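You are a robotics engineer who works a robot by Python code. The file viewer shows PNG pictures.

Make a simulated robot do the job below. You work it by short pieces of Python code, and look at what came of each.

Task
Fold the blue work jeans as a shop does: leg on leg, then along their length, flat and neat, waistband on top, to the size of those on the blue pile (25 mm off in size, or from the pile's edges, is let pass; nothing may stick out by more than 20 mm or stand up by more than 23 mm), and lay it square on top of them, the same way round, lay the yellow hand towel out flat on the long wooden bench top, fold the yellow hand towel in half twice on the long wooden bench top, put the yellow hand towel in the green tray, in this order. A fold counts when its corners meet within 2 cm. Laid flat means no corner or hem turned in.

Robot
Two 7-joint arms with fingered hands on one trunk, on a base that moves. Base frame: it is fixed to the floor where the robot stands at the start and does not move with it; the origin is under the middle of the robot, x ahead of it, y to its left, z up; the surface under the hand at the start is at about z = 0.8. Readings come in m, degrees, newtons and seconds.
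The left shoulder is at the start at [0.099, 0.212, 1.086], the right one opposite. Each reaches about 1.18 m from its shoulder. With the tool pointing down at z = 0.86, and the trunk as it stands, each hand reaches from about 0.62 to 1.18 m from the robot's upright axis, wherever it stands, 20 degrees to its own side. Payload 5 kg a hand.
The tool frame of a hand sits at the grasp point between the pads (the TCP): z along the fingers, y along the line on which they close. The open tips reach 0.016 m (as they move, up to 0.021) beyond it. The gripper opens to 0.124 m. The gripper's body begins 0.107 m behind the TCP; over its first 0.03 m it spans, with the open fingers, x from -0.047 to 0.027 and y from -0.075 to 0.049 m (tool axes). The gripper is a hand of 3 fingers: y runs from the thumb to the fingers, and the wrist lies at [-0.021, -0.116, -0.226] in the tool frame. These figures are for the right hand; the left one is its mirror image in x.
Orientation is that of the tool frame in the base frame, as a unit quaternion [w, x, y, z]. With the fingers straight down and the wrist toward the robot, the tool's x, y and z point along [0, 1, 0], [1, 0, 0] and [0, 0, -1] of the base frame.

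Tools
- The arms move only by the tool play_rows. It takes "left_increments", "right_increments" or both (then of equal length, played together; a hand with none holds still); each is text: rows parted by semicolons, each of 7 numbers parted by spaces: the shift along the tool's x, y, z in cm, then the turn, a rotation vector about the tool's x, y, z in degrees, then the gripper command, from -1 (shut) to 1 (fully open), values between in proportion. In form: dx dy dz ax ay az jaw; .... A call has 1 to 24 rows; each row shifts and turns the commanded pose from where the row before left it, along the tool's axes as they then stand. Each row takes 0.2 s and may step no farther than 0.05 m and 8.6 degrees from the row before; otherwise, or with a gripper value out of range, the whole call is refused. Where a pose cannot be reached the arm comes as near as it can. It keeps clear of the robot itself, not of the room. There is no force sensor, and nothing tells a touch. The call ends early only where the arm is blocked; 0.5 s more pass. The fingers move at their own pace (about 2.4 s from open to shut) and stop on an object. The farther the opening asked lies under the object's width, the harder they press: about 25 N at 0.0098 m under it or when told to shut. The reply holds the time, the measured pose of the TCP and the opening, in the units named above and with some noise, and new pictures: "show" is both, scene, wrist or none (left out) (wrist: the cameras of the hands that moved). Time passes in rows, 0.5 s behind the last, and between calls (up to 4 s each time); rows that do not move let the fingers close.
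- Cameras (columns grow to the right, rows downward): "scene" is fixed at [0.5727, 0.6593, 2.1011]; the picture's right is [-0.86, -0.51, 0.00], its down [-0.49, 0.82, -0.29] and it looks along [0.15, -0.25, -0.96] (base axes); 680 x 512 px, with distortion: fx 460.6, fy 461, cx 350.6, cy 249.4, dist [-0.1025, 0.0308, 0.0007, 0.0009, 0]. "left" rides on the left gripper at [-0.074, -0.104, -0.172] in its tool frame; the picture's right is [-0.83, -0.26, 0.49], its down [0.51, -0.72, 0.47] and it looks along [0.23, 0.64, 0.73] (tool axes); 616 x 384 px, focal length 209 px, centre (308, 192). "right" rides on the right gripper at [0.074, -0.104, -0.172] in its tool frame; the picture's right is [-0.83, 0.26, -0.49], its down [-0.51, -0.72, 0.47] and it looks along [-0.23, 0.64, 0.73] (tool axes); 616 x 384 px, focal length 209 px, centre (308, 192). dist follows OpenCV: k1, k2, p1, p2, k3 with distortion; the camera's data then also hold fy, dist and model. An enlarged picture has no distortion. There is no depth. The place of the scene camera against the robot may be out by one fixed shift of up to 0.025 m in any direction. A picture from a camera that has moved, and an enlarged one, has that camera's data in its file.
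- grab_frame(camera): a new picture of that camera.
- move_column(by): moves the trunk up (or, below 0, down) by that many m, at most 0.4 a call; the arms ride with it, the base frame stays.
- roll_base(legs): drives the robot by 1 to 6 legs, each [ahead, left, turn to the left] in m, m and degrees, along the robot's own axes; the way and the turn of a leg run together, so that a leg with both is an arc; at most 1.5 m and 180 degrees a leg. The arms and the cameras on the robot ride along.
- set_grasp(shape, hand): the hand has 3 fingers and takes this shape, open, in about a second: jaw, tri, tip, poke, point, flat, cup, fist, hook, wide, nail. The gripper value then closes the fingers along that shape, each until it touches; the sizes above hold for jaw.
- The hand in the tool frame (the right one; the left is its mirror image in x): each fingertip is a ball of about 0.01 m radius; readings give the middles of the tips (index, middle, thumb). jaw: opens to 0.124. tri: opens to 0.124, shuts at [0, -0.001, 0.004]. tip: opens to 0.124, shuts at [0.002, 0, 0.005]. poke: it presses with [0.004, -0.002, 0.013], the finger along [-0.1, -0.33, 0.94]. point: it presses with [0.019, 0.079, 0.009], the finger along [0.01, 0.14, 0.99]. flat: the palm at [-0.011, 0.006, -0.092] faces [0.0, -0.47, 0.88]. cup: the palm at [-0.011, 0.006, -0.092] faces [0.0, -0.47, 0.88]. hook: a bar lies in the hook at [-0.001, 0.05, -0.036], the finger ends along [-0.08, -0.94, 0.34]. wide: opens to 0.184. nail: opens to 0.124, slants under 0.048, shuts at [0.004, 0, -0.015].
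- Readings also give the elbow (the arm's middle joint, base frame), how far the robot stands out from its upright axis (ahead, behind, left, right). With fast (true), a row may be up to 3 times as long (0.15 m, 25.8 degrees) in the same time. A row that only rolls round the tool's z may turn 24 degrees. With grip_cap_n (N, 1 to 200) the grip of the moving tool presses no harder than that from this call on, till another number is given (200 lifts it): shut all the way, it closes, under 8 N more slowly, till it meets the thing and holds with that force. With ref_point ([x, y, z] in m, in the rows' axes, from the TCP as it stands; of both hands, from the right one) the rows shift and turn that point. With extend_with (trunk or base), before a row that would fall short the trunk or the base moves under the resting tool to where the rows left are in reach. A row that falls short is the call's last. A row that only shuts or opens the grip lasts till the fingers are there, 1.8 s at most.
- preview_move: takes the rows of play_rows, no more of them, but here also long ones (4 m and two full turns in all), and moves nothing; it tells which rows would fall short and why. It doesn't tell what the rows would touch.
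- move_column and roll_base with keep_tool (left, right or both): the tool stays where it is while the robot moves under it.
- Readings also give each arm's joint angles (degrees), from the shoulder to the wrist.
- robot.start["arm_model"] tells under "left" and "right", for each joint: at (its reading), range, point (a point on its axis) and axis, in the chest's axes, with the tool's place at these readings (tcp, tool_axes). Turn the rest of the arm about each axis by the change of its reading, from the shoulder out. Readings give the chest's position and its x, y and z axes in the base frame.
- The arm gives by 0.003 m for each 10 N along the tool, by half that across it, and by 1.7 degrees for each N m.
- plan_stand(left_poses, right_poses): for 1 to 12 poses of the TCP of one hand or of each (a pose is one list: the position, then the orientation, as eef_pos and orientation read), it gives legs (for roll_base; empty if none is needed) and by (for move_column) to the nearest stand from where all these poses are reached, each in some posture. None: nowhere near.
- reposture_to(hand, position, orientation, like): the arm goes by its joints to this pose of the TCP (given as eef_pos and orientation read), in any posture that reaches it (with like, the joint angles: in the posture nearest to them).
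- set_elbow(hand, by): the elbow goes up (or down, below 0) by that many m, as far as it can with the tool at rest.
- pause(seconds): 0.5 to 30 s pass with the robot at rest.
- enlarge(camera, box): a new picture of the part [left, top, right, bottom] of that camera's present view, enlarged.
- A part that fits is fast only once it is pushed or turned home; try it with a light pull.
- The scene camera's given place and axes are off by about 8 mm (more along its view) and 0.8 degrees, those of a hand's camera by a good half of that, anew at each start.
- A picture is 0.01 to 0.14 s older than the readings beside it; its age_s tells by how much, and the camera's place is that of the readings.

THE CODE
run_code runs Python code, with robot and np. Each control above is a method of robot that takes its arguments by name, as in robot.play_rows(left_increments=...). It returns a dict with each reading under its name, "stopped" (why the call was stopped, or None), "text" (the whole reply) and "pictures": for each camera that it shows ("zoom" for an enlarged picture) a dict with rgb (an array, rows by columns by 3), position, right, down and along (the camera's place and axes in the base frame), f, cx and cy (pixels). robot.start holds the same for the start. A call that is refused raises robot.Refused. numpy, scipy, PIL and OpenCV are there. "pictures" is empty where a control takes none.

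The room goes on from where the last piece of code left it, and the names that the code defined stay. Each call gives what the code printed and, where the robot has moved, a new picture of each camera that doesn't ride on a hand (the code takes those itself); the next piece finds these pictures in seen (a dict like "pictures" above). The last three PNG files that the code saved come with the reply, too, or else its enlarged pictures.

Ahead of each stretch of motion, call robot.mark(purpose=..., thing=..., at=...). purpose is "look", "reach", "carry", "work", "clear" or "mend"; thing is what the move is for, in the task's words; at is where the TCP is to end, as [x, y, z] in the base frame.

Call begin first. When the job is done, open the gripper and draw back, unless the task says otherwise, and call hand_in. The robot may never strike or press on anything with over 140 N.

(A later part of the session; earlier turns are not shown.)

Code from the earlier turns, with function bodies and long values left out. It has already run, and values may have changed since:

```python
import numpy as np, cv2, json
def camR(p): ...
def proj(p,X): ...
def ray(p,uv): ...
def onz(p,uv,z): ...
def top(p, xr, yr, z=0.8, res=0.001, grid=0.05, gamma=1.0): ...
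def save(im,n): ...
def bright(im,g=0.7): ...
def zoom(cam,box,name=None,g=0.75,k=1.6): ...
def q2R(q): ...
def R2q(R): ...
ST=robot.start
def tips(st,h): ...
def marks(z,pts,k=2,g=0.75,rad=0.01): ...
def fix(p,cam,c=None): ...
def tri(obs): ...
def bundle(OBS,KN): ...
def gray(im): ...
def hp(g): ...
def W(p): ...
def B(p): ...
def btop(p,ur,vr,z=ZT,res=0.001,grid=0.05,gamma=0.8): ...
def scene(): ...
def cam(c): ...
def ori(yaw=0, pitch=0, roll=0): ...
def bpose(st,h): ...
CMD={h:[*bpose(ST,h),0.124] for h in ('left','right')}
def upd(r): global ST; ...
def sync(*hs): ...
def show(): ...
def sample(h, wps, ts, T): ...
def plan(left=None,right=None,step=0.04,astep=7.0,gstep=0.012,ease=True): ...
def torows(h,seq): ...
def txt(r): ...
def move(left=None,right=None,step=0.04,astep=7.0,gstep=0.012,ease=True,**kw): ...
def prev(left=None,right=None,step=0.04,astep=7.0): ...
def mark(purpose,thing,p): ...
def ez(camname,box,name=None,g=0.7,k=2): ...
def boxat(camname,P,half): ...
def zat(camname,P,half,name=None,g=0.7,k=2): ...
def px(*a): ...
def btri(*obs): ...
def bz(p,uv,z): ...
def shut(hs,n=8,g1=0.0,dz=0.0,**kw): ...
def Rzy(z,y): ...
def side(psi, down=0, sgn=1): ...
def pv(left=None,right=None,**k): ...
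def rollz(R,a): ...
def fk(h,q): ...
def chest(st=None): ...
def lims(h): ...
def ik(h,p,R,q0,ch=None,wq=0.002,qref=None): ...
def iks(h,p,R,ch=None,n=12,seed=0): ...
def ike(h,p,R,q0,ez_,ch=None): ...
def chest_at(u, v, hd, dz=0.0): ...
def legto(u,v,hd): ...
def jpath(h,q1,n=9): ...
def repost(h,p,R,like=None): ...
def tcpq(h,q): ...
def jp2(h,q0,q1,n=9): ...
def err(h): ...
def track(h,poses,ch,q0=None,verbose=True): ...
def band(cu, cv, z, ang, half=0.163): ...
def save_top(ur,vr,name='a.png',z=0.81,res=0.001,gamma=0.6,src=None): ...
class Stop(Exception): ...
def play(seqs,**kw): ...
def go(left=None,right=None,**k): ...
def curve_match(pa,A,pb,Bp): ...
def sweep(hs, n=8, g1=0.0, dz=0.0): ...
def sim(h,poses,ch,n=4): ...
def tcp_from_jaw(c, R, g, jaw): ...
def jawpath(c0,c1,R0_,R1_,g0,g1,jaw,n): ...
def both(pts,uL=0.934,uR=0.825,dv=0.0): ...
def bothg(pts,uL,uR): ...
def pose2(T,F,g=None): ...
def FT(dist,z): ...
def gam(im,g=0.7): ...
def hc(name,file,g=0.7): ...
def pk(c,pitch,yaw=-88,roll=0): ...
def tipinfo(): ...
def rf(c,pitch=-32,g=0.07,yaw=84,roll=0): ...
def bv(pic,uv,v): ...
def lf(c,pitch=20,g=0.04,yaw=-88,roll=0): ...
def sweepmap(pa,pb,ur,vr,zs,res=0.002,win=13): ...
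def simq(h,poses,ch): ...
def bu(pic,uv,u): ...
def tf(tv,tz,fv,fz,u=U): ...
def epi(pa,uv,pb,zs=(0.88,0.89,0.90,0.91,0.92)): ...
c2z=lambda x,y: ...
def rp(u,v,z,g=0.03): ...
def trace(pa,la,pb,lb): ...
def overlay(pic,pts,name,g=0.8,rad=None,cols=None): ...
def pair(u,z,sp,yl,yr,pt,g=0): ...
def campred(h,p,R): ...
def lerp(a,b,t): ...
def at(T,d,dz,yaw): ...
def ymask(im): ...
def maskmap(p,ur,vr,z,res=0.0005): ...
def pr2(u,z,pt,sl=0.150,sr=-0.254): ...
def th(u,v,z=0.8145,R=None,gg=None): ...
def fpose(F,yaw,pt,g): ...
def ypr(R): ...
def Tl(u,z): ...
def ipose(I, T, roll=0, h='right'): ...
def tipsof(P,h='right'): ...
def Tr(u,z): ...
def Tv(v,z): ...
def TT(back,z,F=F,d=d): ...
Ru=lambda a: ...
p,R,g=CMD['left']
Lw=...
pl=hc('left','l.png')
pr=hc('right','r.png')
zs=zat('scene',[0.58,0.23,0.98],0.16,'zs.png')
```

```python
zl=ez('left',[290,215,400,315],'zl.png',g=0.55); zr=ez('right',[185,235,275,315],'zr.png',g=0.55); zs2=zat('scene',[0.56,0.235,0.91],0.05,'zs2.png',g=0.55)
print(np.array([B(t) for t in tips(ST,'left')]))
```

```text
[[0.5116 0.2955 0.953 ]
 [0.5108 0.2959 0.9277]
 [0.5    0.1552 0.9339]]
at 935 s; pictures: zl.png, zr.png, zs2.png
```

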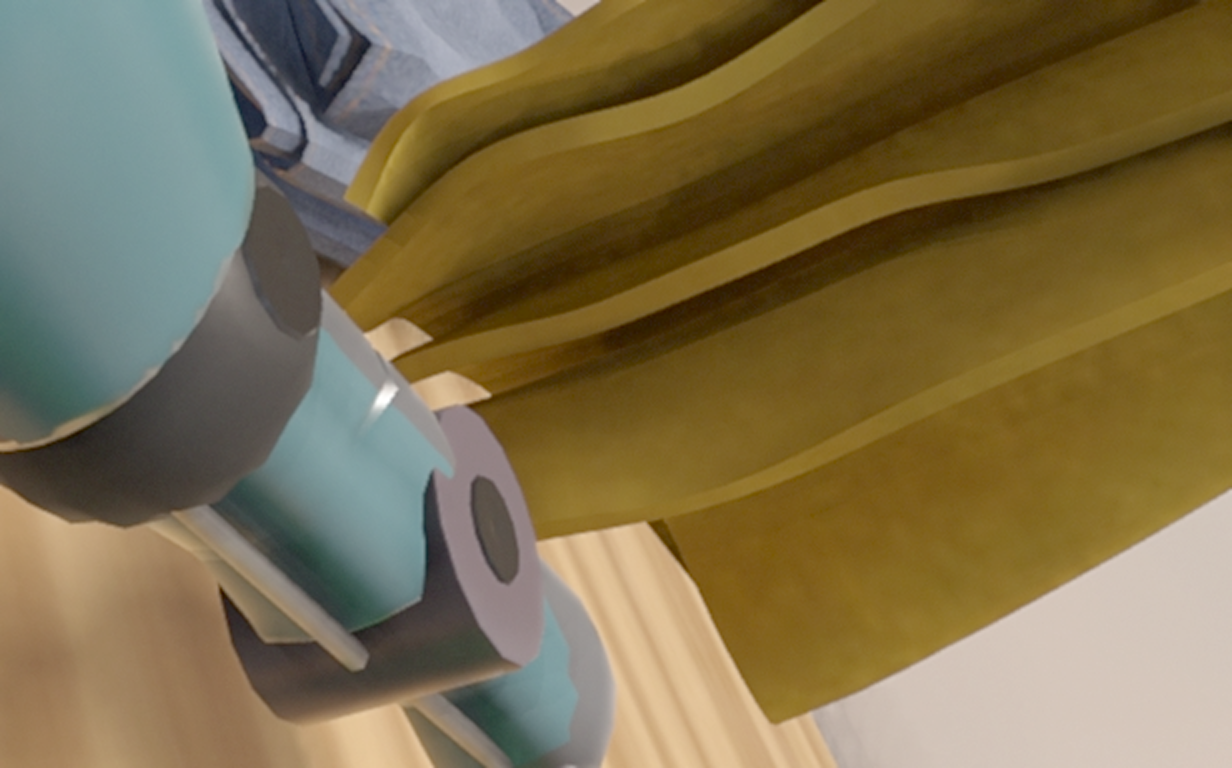

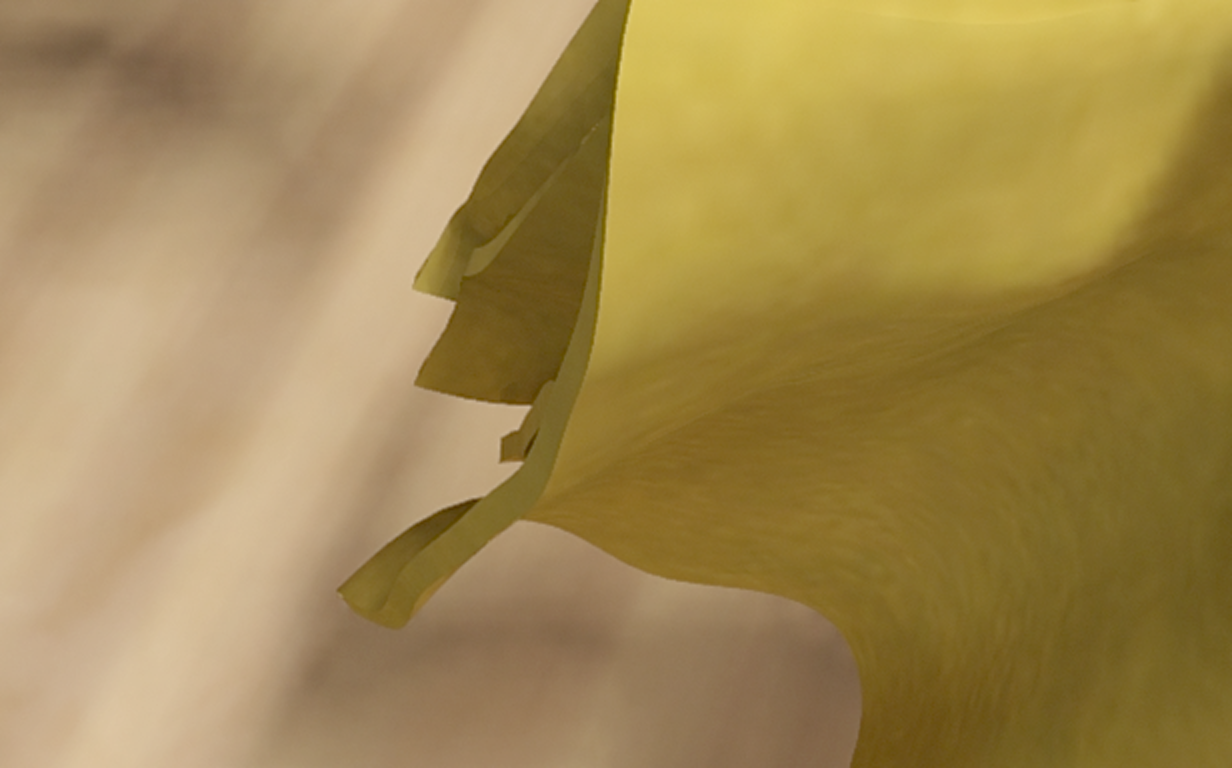

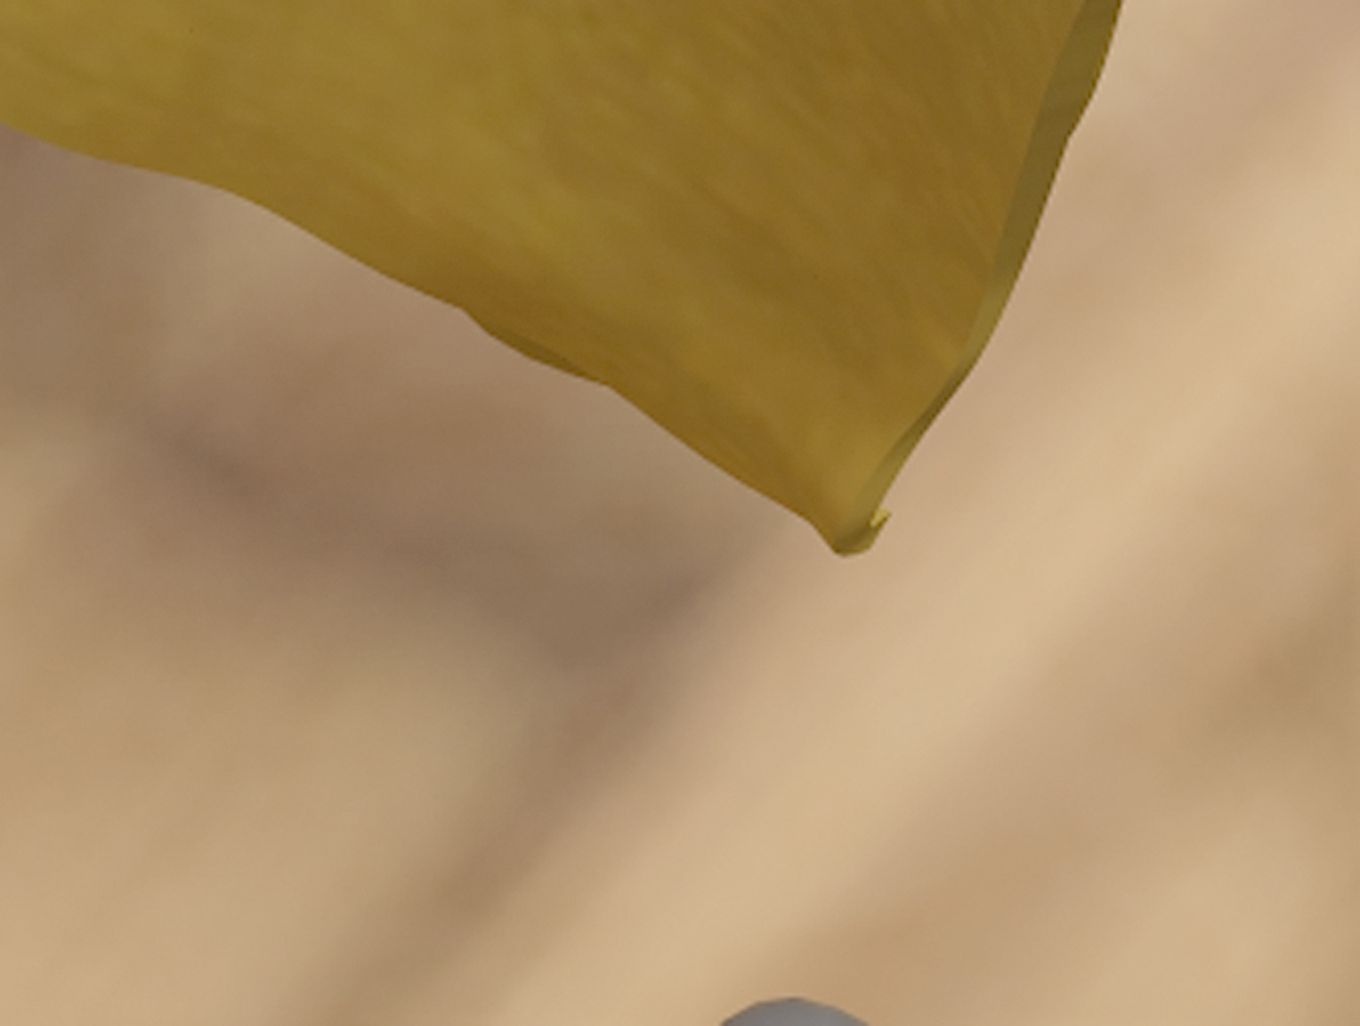

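```python
print('L4',btri((zr,(430,293)),(zl,(365,212))), btri((zs2,(850,552)),(zl,(365,212))), btri((zs2,(850,552)),(zr,(430,293))))
print('L3'); trace(zr,[(415,384)],zl,[(385,235),(330,290),(250,365)])
print('L2'); trace(zr,[(502,450)],zl,[(560,322),(430,357),(280,400)])
print('L1'); trace(zr,[(370,610)],zl,[(700,505),(540,535),(380,560)])
print('far lower',btri((pr,(510,668)),(pl,(733,613))))
print('far top', [bz(zs,(372,432),z) for z in (0.89,0.9,0.91)])
```

```text
L4 (array([0.5479, 0.2324, 0.9251]), [array([ 1., -6.]), array([1., 6.])]) (array([0.5448, 0.2324, 0.9262]), [array([ 0., -5.]), array([-3., -2.])]) (array([0.5465, 0.2318, 0.9235]), [array([-15., -11.]), array([-10.,  -3.])])
L3
(415, 384) [0.5545 0.2258 0.8985] 2.0 [267. 349.]
L2
(502, 450) [0.5743 0.2234 0.8922] 10.2 [301. 394.]
L1
(370, 610) [0.5623 0.1799 0.9351] 0.0 [609. 522.]
far lower (array([0.659 , 0.1603, 0.9215]), [array([-0.,  0.]), array([-0., -0.])])
far top [array([0.6906, 0.233 , 0.89  ]), array([0.6885, 0.2372, 0.9   ]), array([0.6863, 0.2414, 0.91  ])]
at 935 s; pictures: none, as the robot has not moved
```

```python
P=(np.array([0.512,0.217,0.897]),Ru(-86)@ori(0,86),0.12)
pos,f=campred('left',P[0],P[1]); print(pos,[f(q) for q in ([0.547,0.232,0.925],[0.555,0.222,0.905],[0.57,0.215,0.905],[0.56,0.19,0.905])])
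print(pv(left=[P]))
go(left=[P],step=0.015)
show()
zl=ez('left',[290,185,420,300],'zl.png',g=0.55); zr=ez('right',[185,235,275,315],'zr.png',g=0.55); pl=hc('left','l.png')
```

```text
[0.3332 0.1203 0.9644] [array([334., 220.]), array([326., 238.]), array([333., 246.]), array([339., 264.])]
3 rows: every row is in reach
left p [0.5149 0.2157 0.8976] err [ 2.9 -1.3  0.6] ang 0.3 open 0.1168 q [57.1, 15.7, -53.1, 106.3, -61.5, -91.0, 158.6] elb [0.04 0.48 0.77]
right p [0.6176 0.2061 1.1486] err [ 3.  -2.1 -1.8] ang 0.1 open 0.008 q [123.8, 19.0, -68.5, 59.0, 112.6, -78.8, -45.9] elb [ 0.28 -0.17  1.21]
base [-0.2645  0.1688] -0.5 trunk [-0.371, 0.192] t 936.1 stopped None
at 936 s; pictures: scene, zl.png, zr.png, l.png
```

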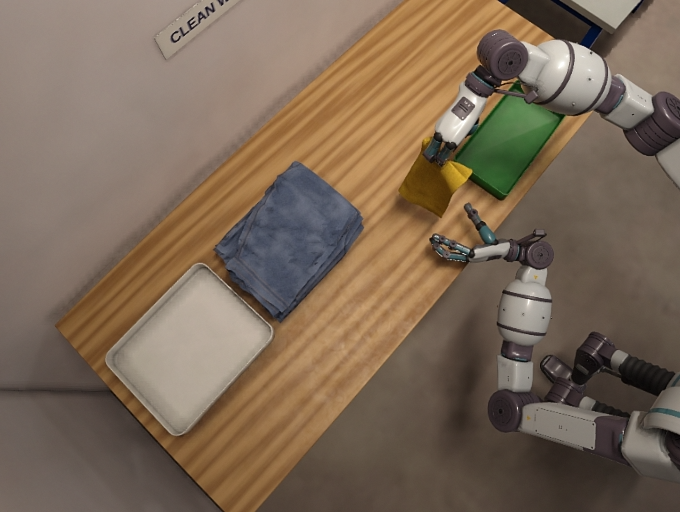

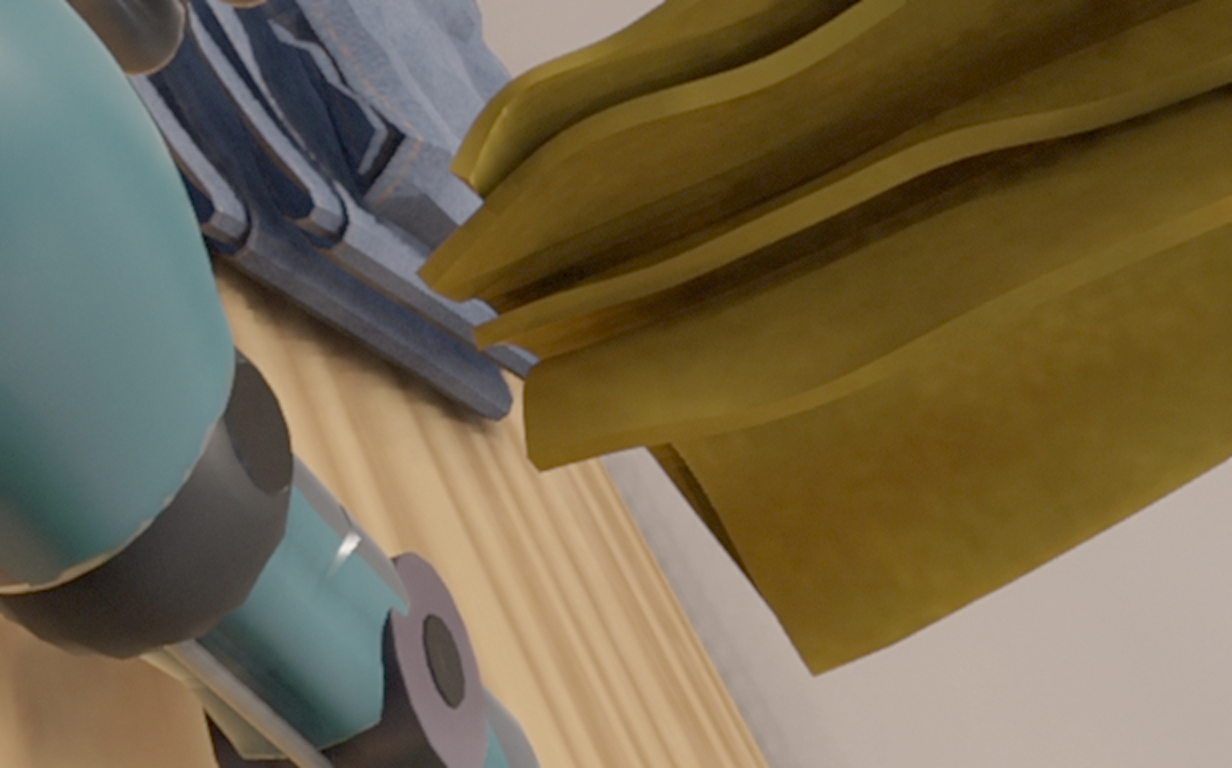

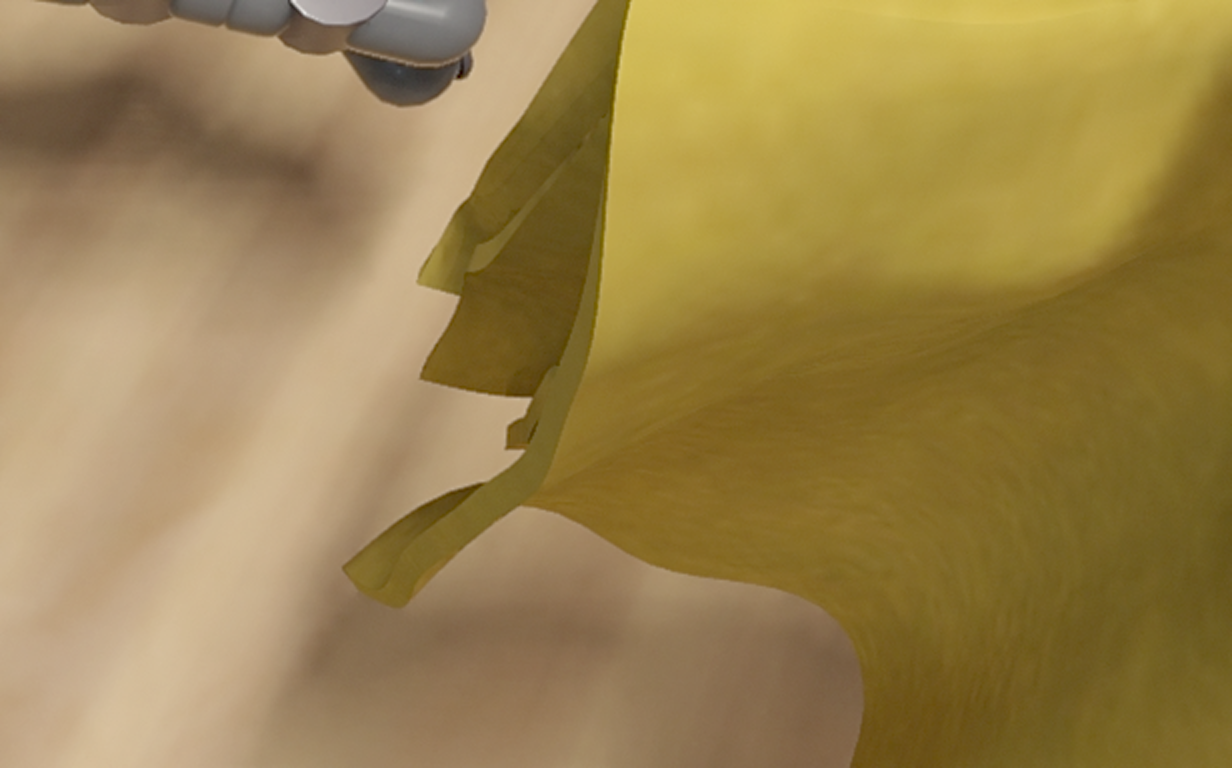

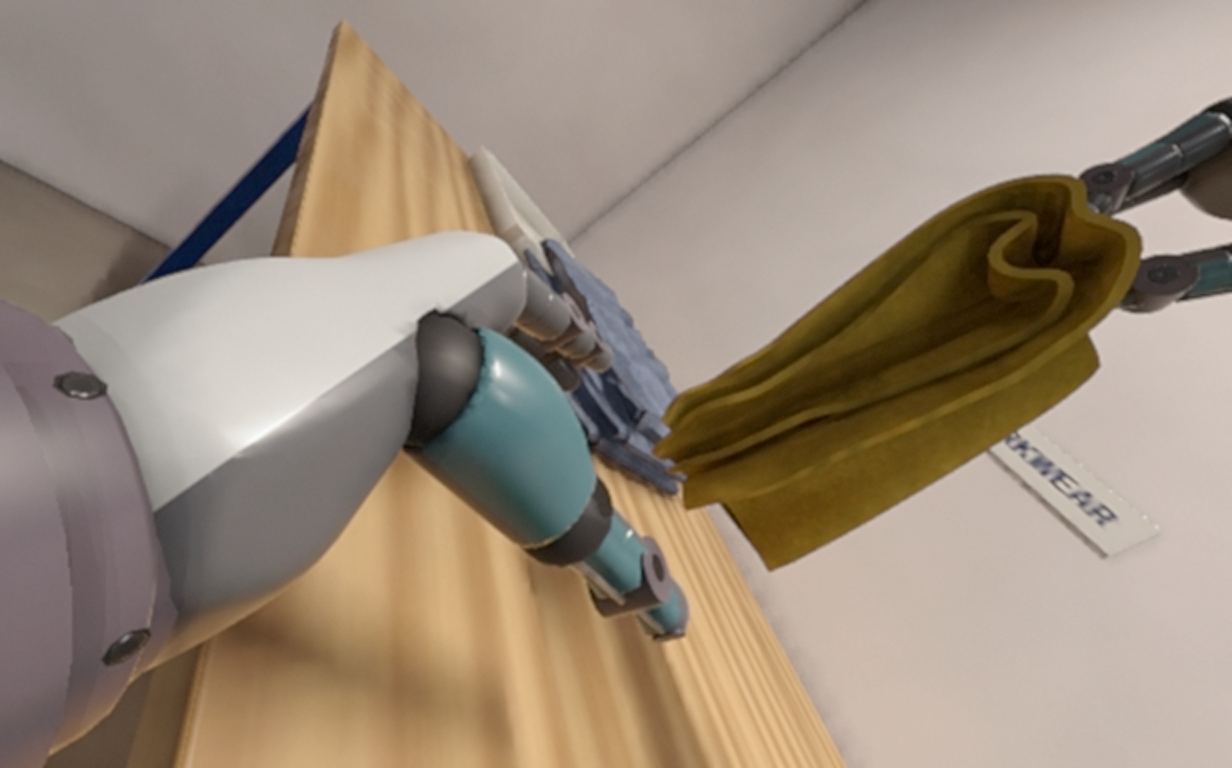

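```python
for n,a,b in [('L4',(435,288),(462,180)),('L3',(422,378),(423,280)),('L2',(507,438),(476,340)),('L1',(372,588),(535,464))]:
    print(n,btri((zr,a),(zl,b)))
print('L1 hem'); trace(zr,[(420,550),(470,510),(530,470),(570,380),(592,280)],zl,[(535,464),(650,432),(800,400),(1000,300),(1230,210)])
print('L4 hem'); trace(zr,[(470,205),(490,170),(560,65)],zl,[(462,180),(500,105),(530,80),(600,50),(680,5)])
print('L3 hem'); trace(zr,[(465,275),(520,225),(580,155)],zl,[(423,280),(490,205),(580,125),(700,95),(800,55),(880,0)])
```

```text
L4 (array([0.548 , 0.233 , 0.9265]), [array([ 0., -6.]), array([1., 6.])])
L3 (array([0.5539, 0.224 , 0.9108]), [array([ 1., -7.]), array([2., 6.])])
L2 (array([0.5725, 0.2188, 0.9102]), [array([-0.,  0.]), array([-0., -0.])])
L1 (array([0.5626, 0.1899, 0.9116]), [array([ 1., -5.]), array([1., 5.])])
L1 hem
(420, 550) [0.5599 0.1733 0.9947] 0.0 [1066.  274.]
(470, 510) [0.5617 0.1714 1.018 ] 24.5 [1230.  210.]
(530, 470) [0.5669 0.1751 1.0201] 64.3 [1230.  210.]
(570, 380) [0.5679 0.1807 1.0225] 147.6 [1230.  210.]
(592, 280) [0.5663 0.1863 1.0251] 239.6 [1230.  210.]
L4 hem
(470, 205) [0.5464 0.2415 0.9411] 0.0 [509.  98.]
(490, 170) [0.5458 0.2383 0.964 ] 0.0 [629.  34.]
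(560, 65) [0.5504 0.2472 0.9765] 77.9 [680.   5.]
L3 hem
(465, 275) [0.5513 0.2307 0.9399] 0.0 [541. 159.]
(520, 225) [0.5526 0.2214 0.9886] 0.0 [823.  39.]
(580, 155) [0.5563 0.2265 1.0011] 36.7 [880.   0.]
at 936 s; pictures: none, as the robot has not moved
```

```python
RC=Ru(-78)@ori(0,88)
def cp(c,R,g): return (np.array(c)-R[:,2]*0.004-np.array([0.0028,-0.0014,0.0007]),R,g)
A=cp([0.535,0.213,0.932],RC,0.10); Bp=cp([0.580,0.212,0.941],RC,0.088); C=cp([0.590,0.213,0.943],RC,0.024)
for P in (A,Bp,C): print(tipsof(P,'left'))
print(pv(left=[A,Bp,C]))
go(left=[A,Bp,C],step=0.012,gstep=0.008,astep=4)
show(); print(np.array([B(t) for t in tips(ST,'left')]))
zl=zat('left',[0.565,0.213,0.925],0.06,'zl.png',g=0.55); zr=zat('right',[0.565,0.213,0.925],0.06,'zr.png',g=0.55); zs=zat('scene',[0.58,0.215,0.93],0.08,'zs.png',g=0.55)
```

```text
[array([0.5353, 0.2709, 0.9515]), array([0.5353, 0.2763, 0.9281]), array([0.5291, 0.1553, 0.9187])]
[array([0.5801, 0.264 , 0.9592]), array([0.5801, 0.2695, 0.9359]), array([0.5743, 0.1602, 0.929 ])]
[array([0.5889, 0.2337, 0.9546]), array([0.589 , 0.2392, 0.9312]), array([0.5854, 0.1924, 0.9376])]
10 rows: every row is in reach
left p [0.5852 0.2129 0.9432] err [ 2.  -1.6  0.9] ang 0.1 open 0.0264 q [65.2, 13.6, -52.5, 98.3, -60.8, -88.9, 152.8] elb [0.1  0.46 0.8 ]
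right p [0.6175 0.2061 1.1486] err [ 2.9 -2.1 -1.8] ang 0.1 open 0.008 q [123.8, 19.0, -68.5, 59.0, 112.6, -78.8, -45.9] elb [ 0.28 -0.17  1.21]
base [-0.2645  0.1688] -0.5 trunk [-0.371, 0.192] t 940.3 stopped None
[[0.5905 0.2314 0.9549]
 [0.5908 0.2376 0.9324]
 [0.5869 0.1898 0.9391]]
at 942 s; pictures: scene, zl.png, zr.png, zs.png
```

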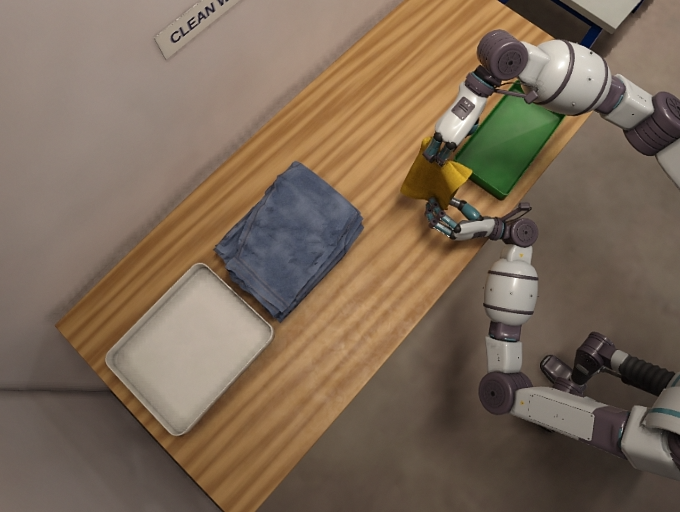

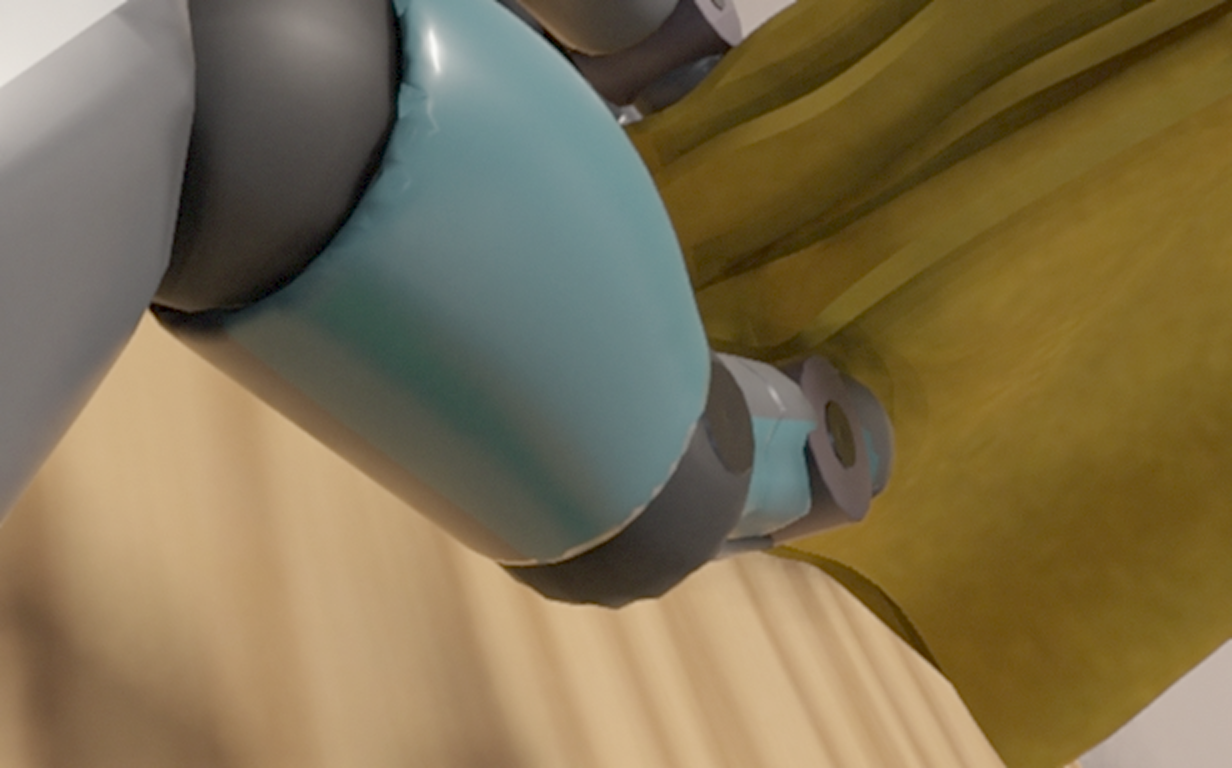

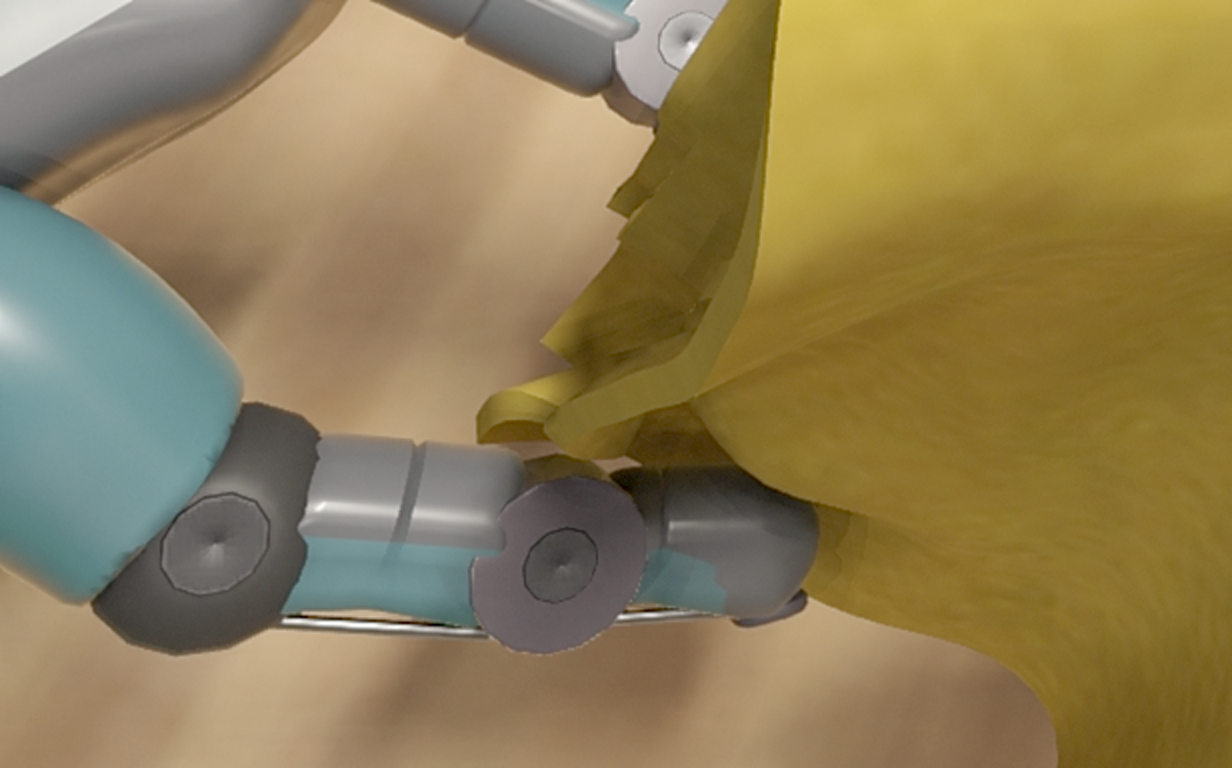

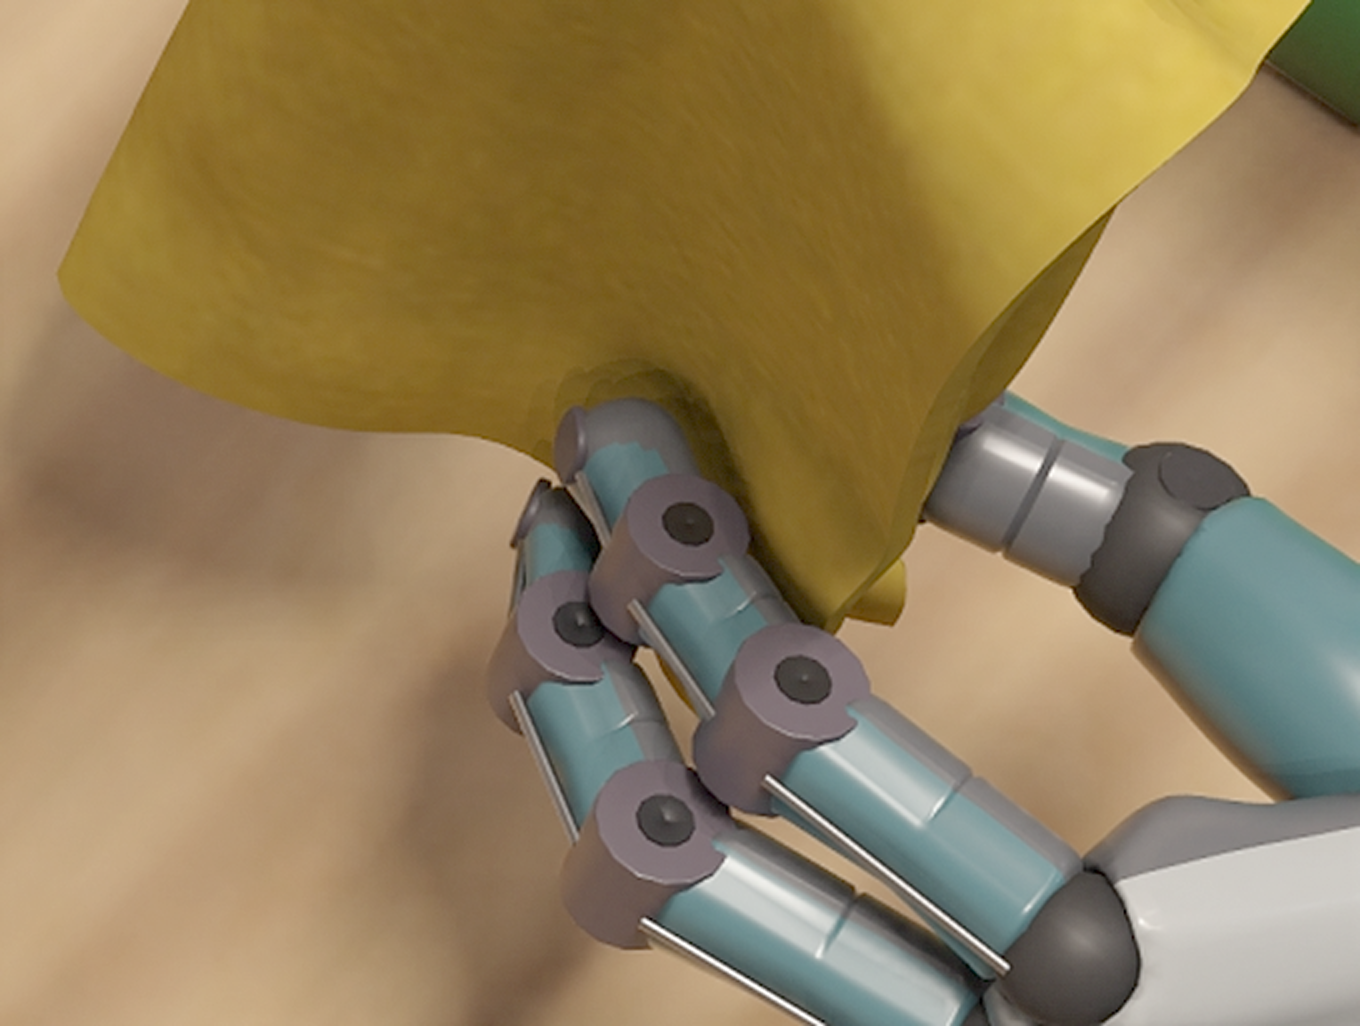

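```python
print('L1?',btri((zr,(480,432)),(zs,(898,620))), btri((zr,(495,400)),(zs,(902,570))))
print('L4',btri((zr,(612,210)),(zs,(833,628))))
for z in (0.905,0.911,0.92): print(z,'L3',bz(zr,(542,343),z),'L1',bz(zr,(480,432),z))
zr2=zat('right',[0.56,0.21,0.92],0.03,'zr2.png',g=0.45); zl2=zat('left',[0.565,0.213,0.97],0.07,'zl2.png',g=0.45)
```

```text
L1? (array([0.5478, 0.2015, 0.9225]), [array([-9., -3.]), array([-8., -6.])]) (array([0.549 , 0.2015, 0.9381]), [array([5., 1.]), array([3., 2.])])
L4 (array([0.5496, 0.2249, 0.9573]), [array([ 0., -0.]), array([-0., -0.])])
0.905 L3 [0.5521 0.2223 0.905 ] L1 [0.55   0.2069 0.905 ]
0.911 L3 [0.5518 0.2202 0.911 ] L1 [0.5497 0.2051 0.911 ]
0.92 L3 [0.5514 0.2171 0.92  ] L1 [0.5493 0.2023 0.92  ]
at 942 s; pictures: zr2.png, zl2.png
```

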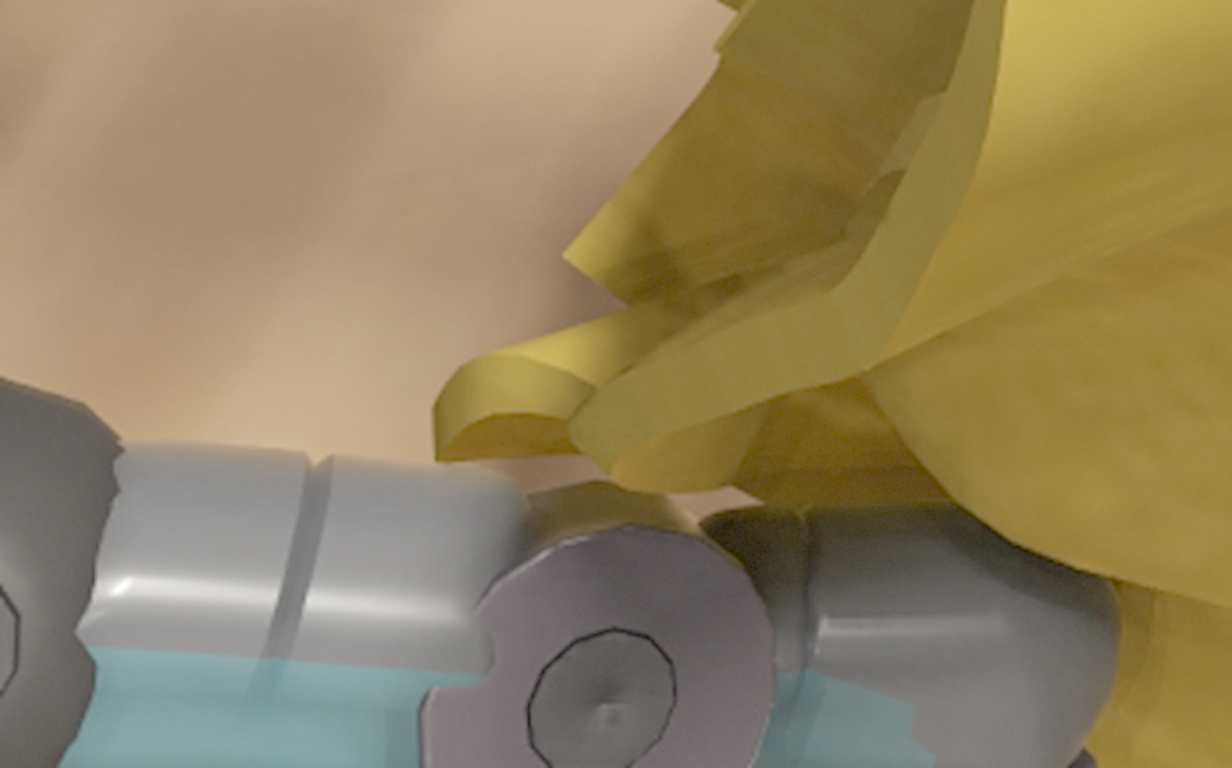

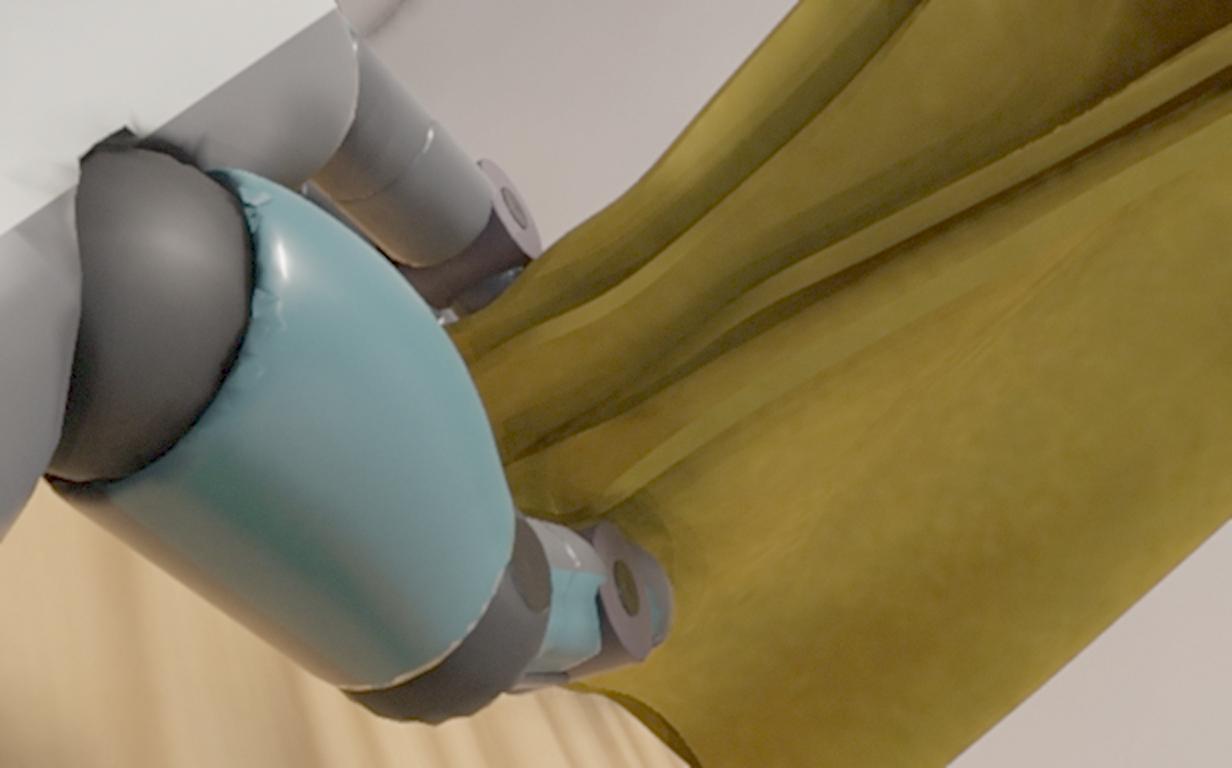

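```python
RT=Ru(-47)@ori(0,76)
off=np.array([0.0022,-0.0015,0.0009])
def tp(T,R,g): return (tcp_from_jaw(np.array(T)-off,R,g,'t'),R,g)
p,R,g=CMD['left']
A=(p+np.array([-0.012,0,0]),R,0.06); A2=(p+np.array([-0.055,0.006,0]),R,0.075)
Bp=tp([0.528,0.205,0.928],RT,0.08)
print(tipsof(Bp,'left'),Bp[0])
print(pv(left=[A,A2,Bp]))
go(left=[A,A2,Bp],step=0.014,gstep=0.011,astep=5)
upd(robot.pause(seconds=0.6))
show(); print(np.array([B(t) for t in tips(ST,'left')]))
zl=zat('left',[0.56,0.213,0.93],0.06,'zl.png',g=0.5); zr=zat('right',[0.555,0.213,0.925],0.06,'zr.png',g=0.55); zs=zat('scene',[0.57,0.215,0.93],0.08,'zs.png',g=0.55)
```

```text
[array([0.5518, 0.2713, 0.9985]), array([0.5519, 0.288 , 0.9812]), array([0.5257, 0.2061, 0.9268])] [0.535  0.2425 0.9607]
10 rows: every row is in reach
left p [0.5348 0.2405 0.961 ] err [-0.2 -2.   0.3] ang 0.3 open 0.078 q [66.4, 31.6, -59.8, 113.8, -57.2, -79.2, 129.7] elb [0.08 0.6  0.84]
right p [0.6175 0.2061 1.1486] err [ 2.9 -2.1 -1.8] ang 0.1 open 0.008 q [123.8, 19.0, -68.5, 59.0, 112.6, -78.8, -45.9] elb [ 0.28 -0.17  1.21]
base [-0.2645  0.1688] -0.5 trunk [-0.371, 0.192] t 946.8 stopped None
[[0.5523 0.2681 1.    ]
 [0.552  0.2842 0.9818]
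 [0.5257 0.2051 0.9266]]
at 948 s; pictures: scene, zl.png, zr.png, zs.png
```

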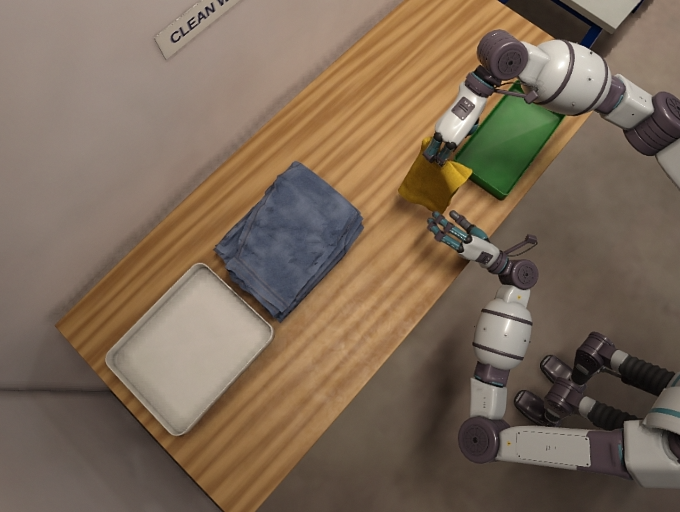

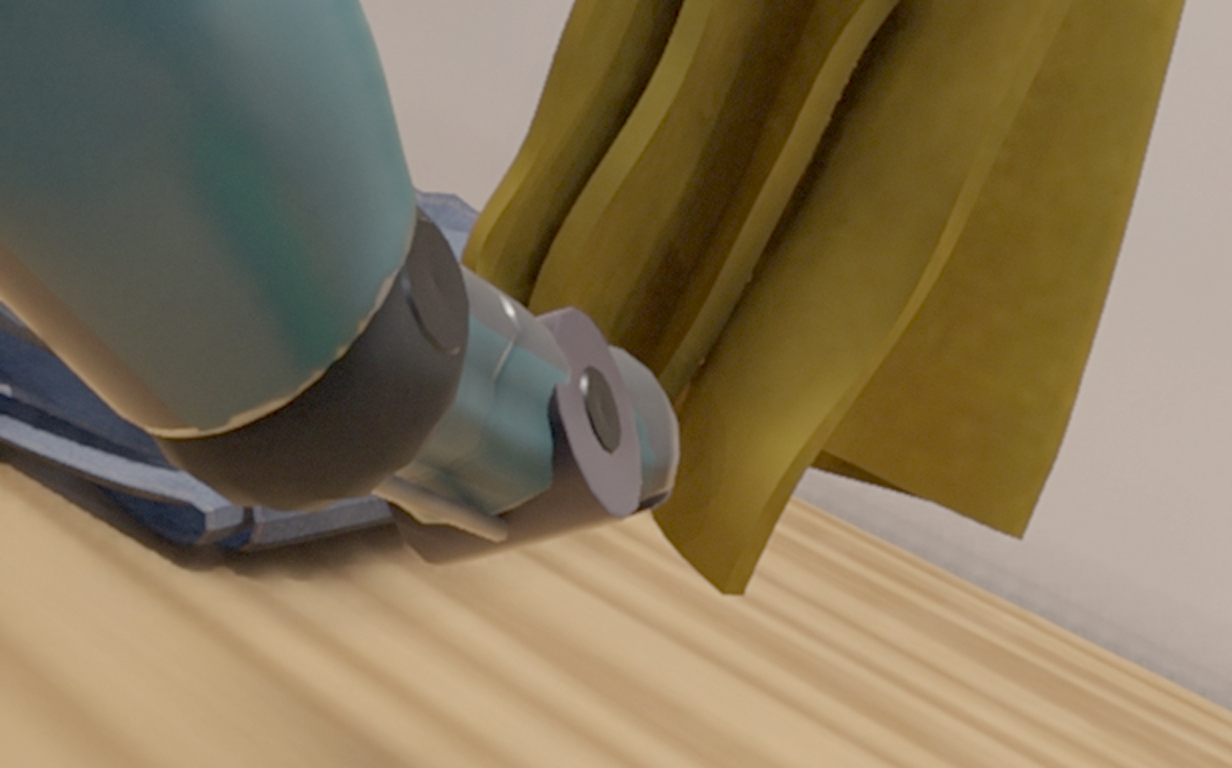

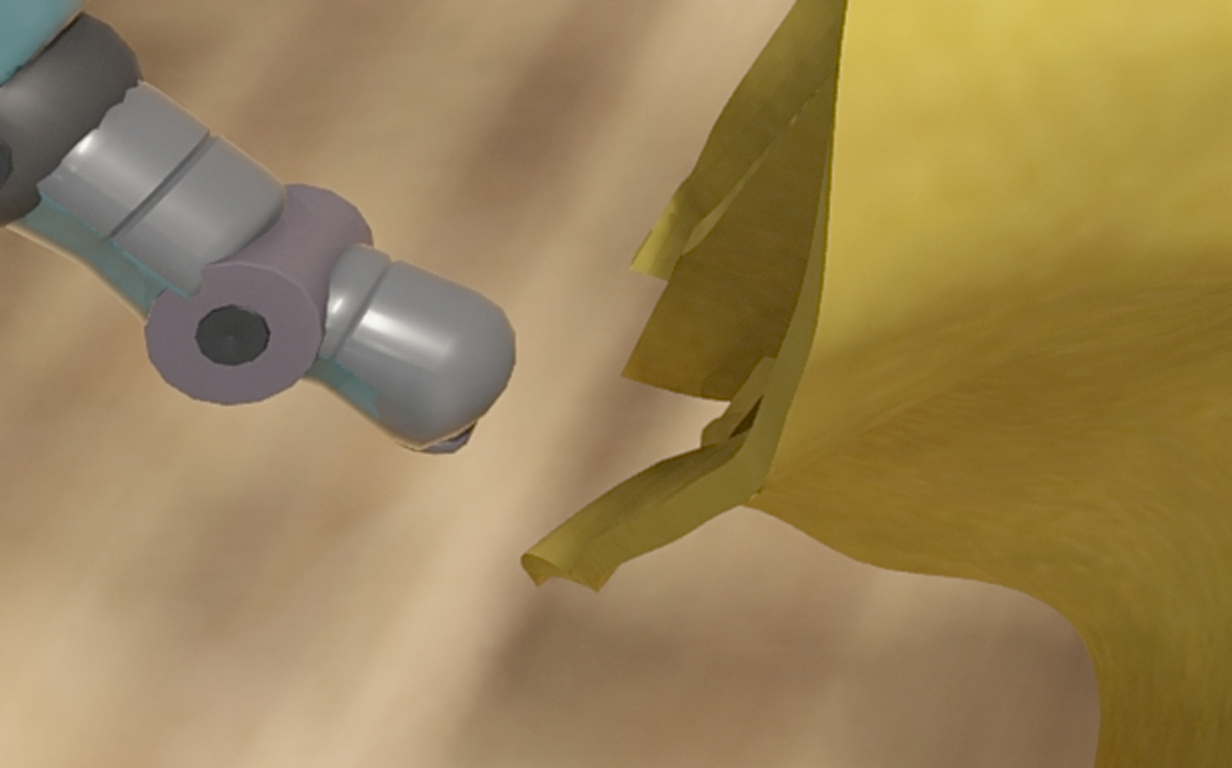

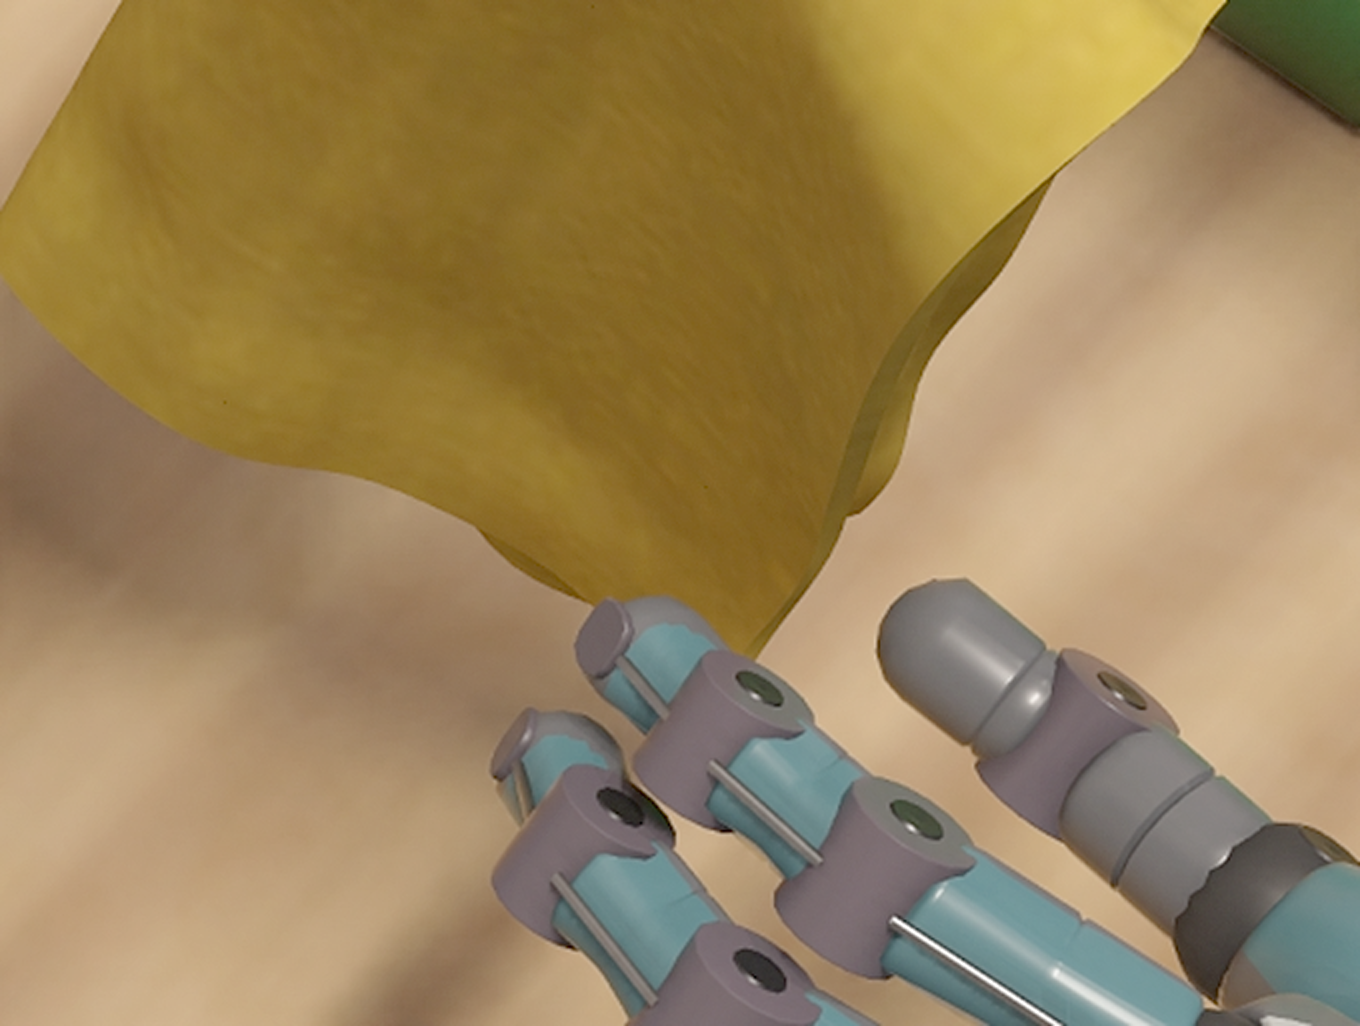

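```python
print('thumb',bz(zr,(442,368),0.9266), btri((zr,(442,368)),(zs,(945,648))))
print('L3 tip',bz(zr,(622,375),0.911),'L3 hem',bz(zr,(682,255),0.94),'L4',bz(zr,(640,270),0.926),'L2',bz(zr,(702,435),0.91))
print('L1',btri((zr,(535,575)),(zl,(735,593))))
```

```text
thumb [0.5296 0.2069 0.9266] (array([0.5282, 0.2052, 0.9314]), [array([-10.,  -2.]), array([-8., -5.])])
L3 tip [0.5544 0.2204 0.911 ] L3 hem [0.5525 0.2299 0.94  ] L4 [0.5485 0.2309 0.926 ] L2 [0.5701 0.2166 0.91  ]
L1 (array([0.5565, 0.1877, 0.9124]), [array([-4., 10.]), array([-8., -7.])])
at 948 s; pictures: none, as the robot has not moved
```

```python
off=np.array([0.0,-0.001,0.0])
Lw=[tp([0.555,0.207,0.928],RT,0.08),tp([0.558,0.232,0.929],RT,0.075),tp([0.572,0.250,0.931],RT,0.055)]
go(left=Lw,step=0.008,gstep=0.008)
show(); print(np.array([B(t) for t in tips(ST,'left')]))
zl=zat('left',[0.565,0.245,0.94],0.06,'zl.png',g=0.5); zr=zat('right',[0.555,0.235,0.925],0.06,'zr.png',g=0.55); zs=zat('scene',[0.57,0.25,0.93],0.08,'zs.png',g=0.55)
```

```text
left p [0.5799 0.2784 0.9571] err [1.7 0.3 0.8] ang 0.3 open 0.0554 q [67.9, 33.4, -57.7, 108.8, -55.2, -74.3, 133.7] elb [0.08 0.61 0.85]
right p [0.6175 0.2061 1.1486] err [ 2.9 -2.1 -1.8] ang 0.1 open 0.008 q [123.8, 19.0, -68.5, 59.0, 112.6, -78.8, -45.9] elb [ 0.28 -0.17  1.21]
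base [-0.2645  0.1688] -0.5 trunk [-0.371, 0.192] t 950.2 stopped None
[[0.5931 0.2973 0.9869]
 [0.5938 0.3153 0.9707]
 [0.5736 0.2504 0.932 ]]
at 951 s; pictures: scene, zl.png, zr.png, zs.png
```

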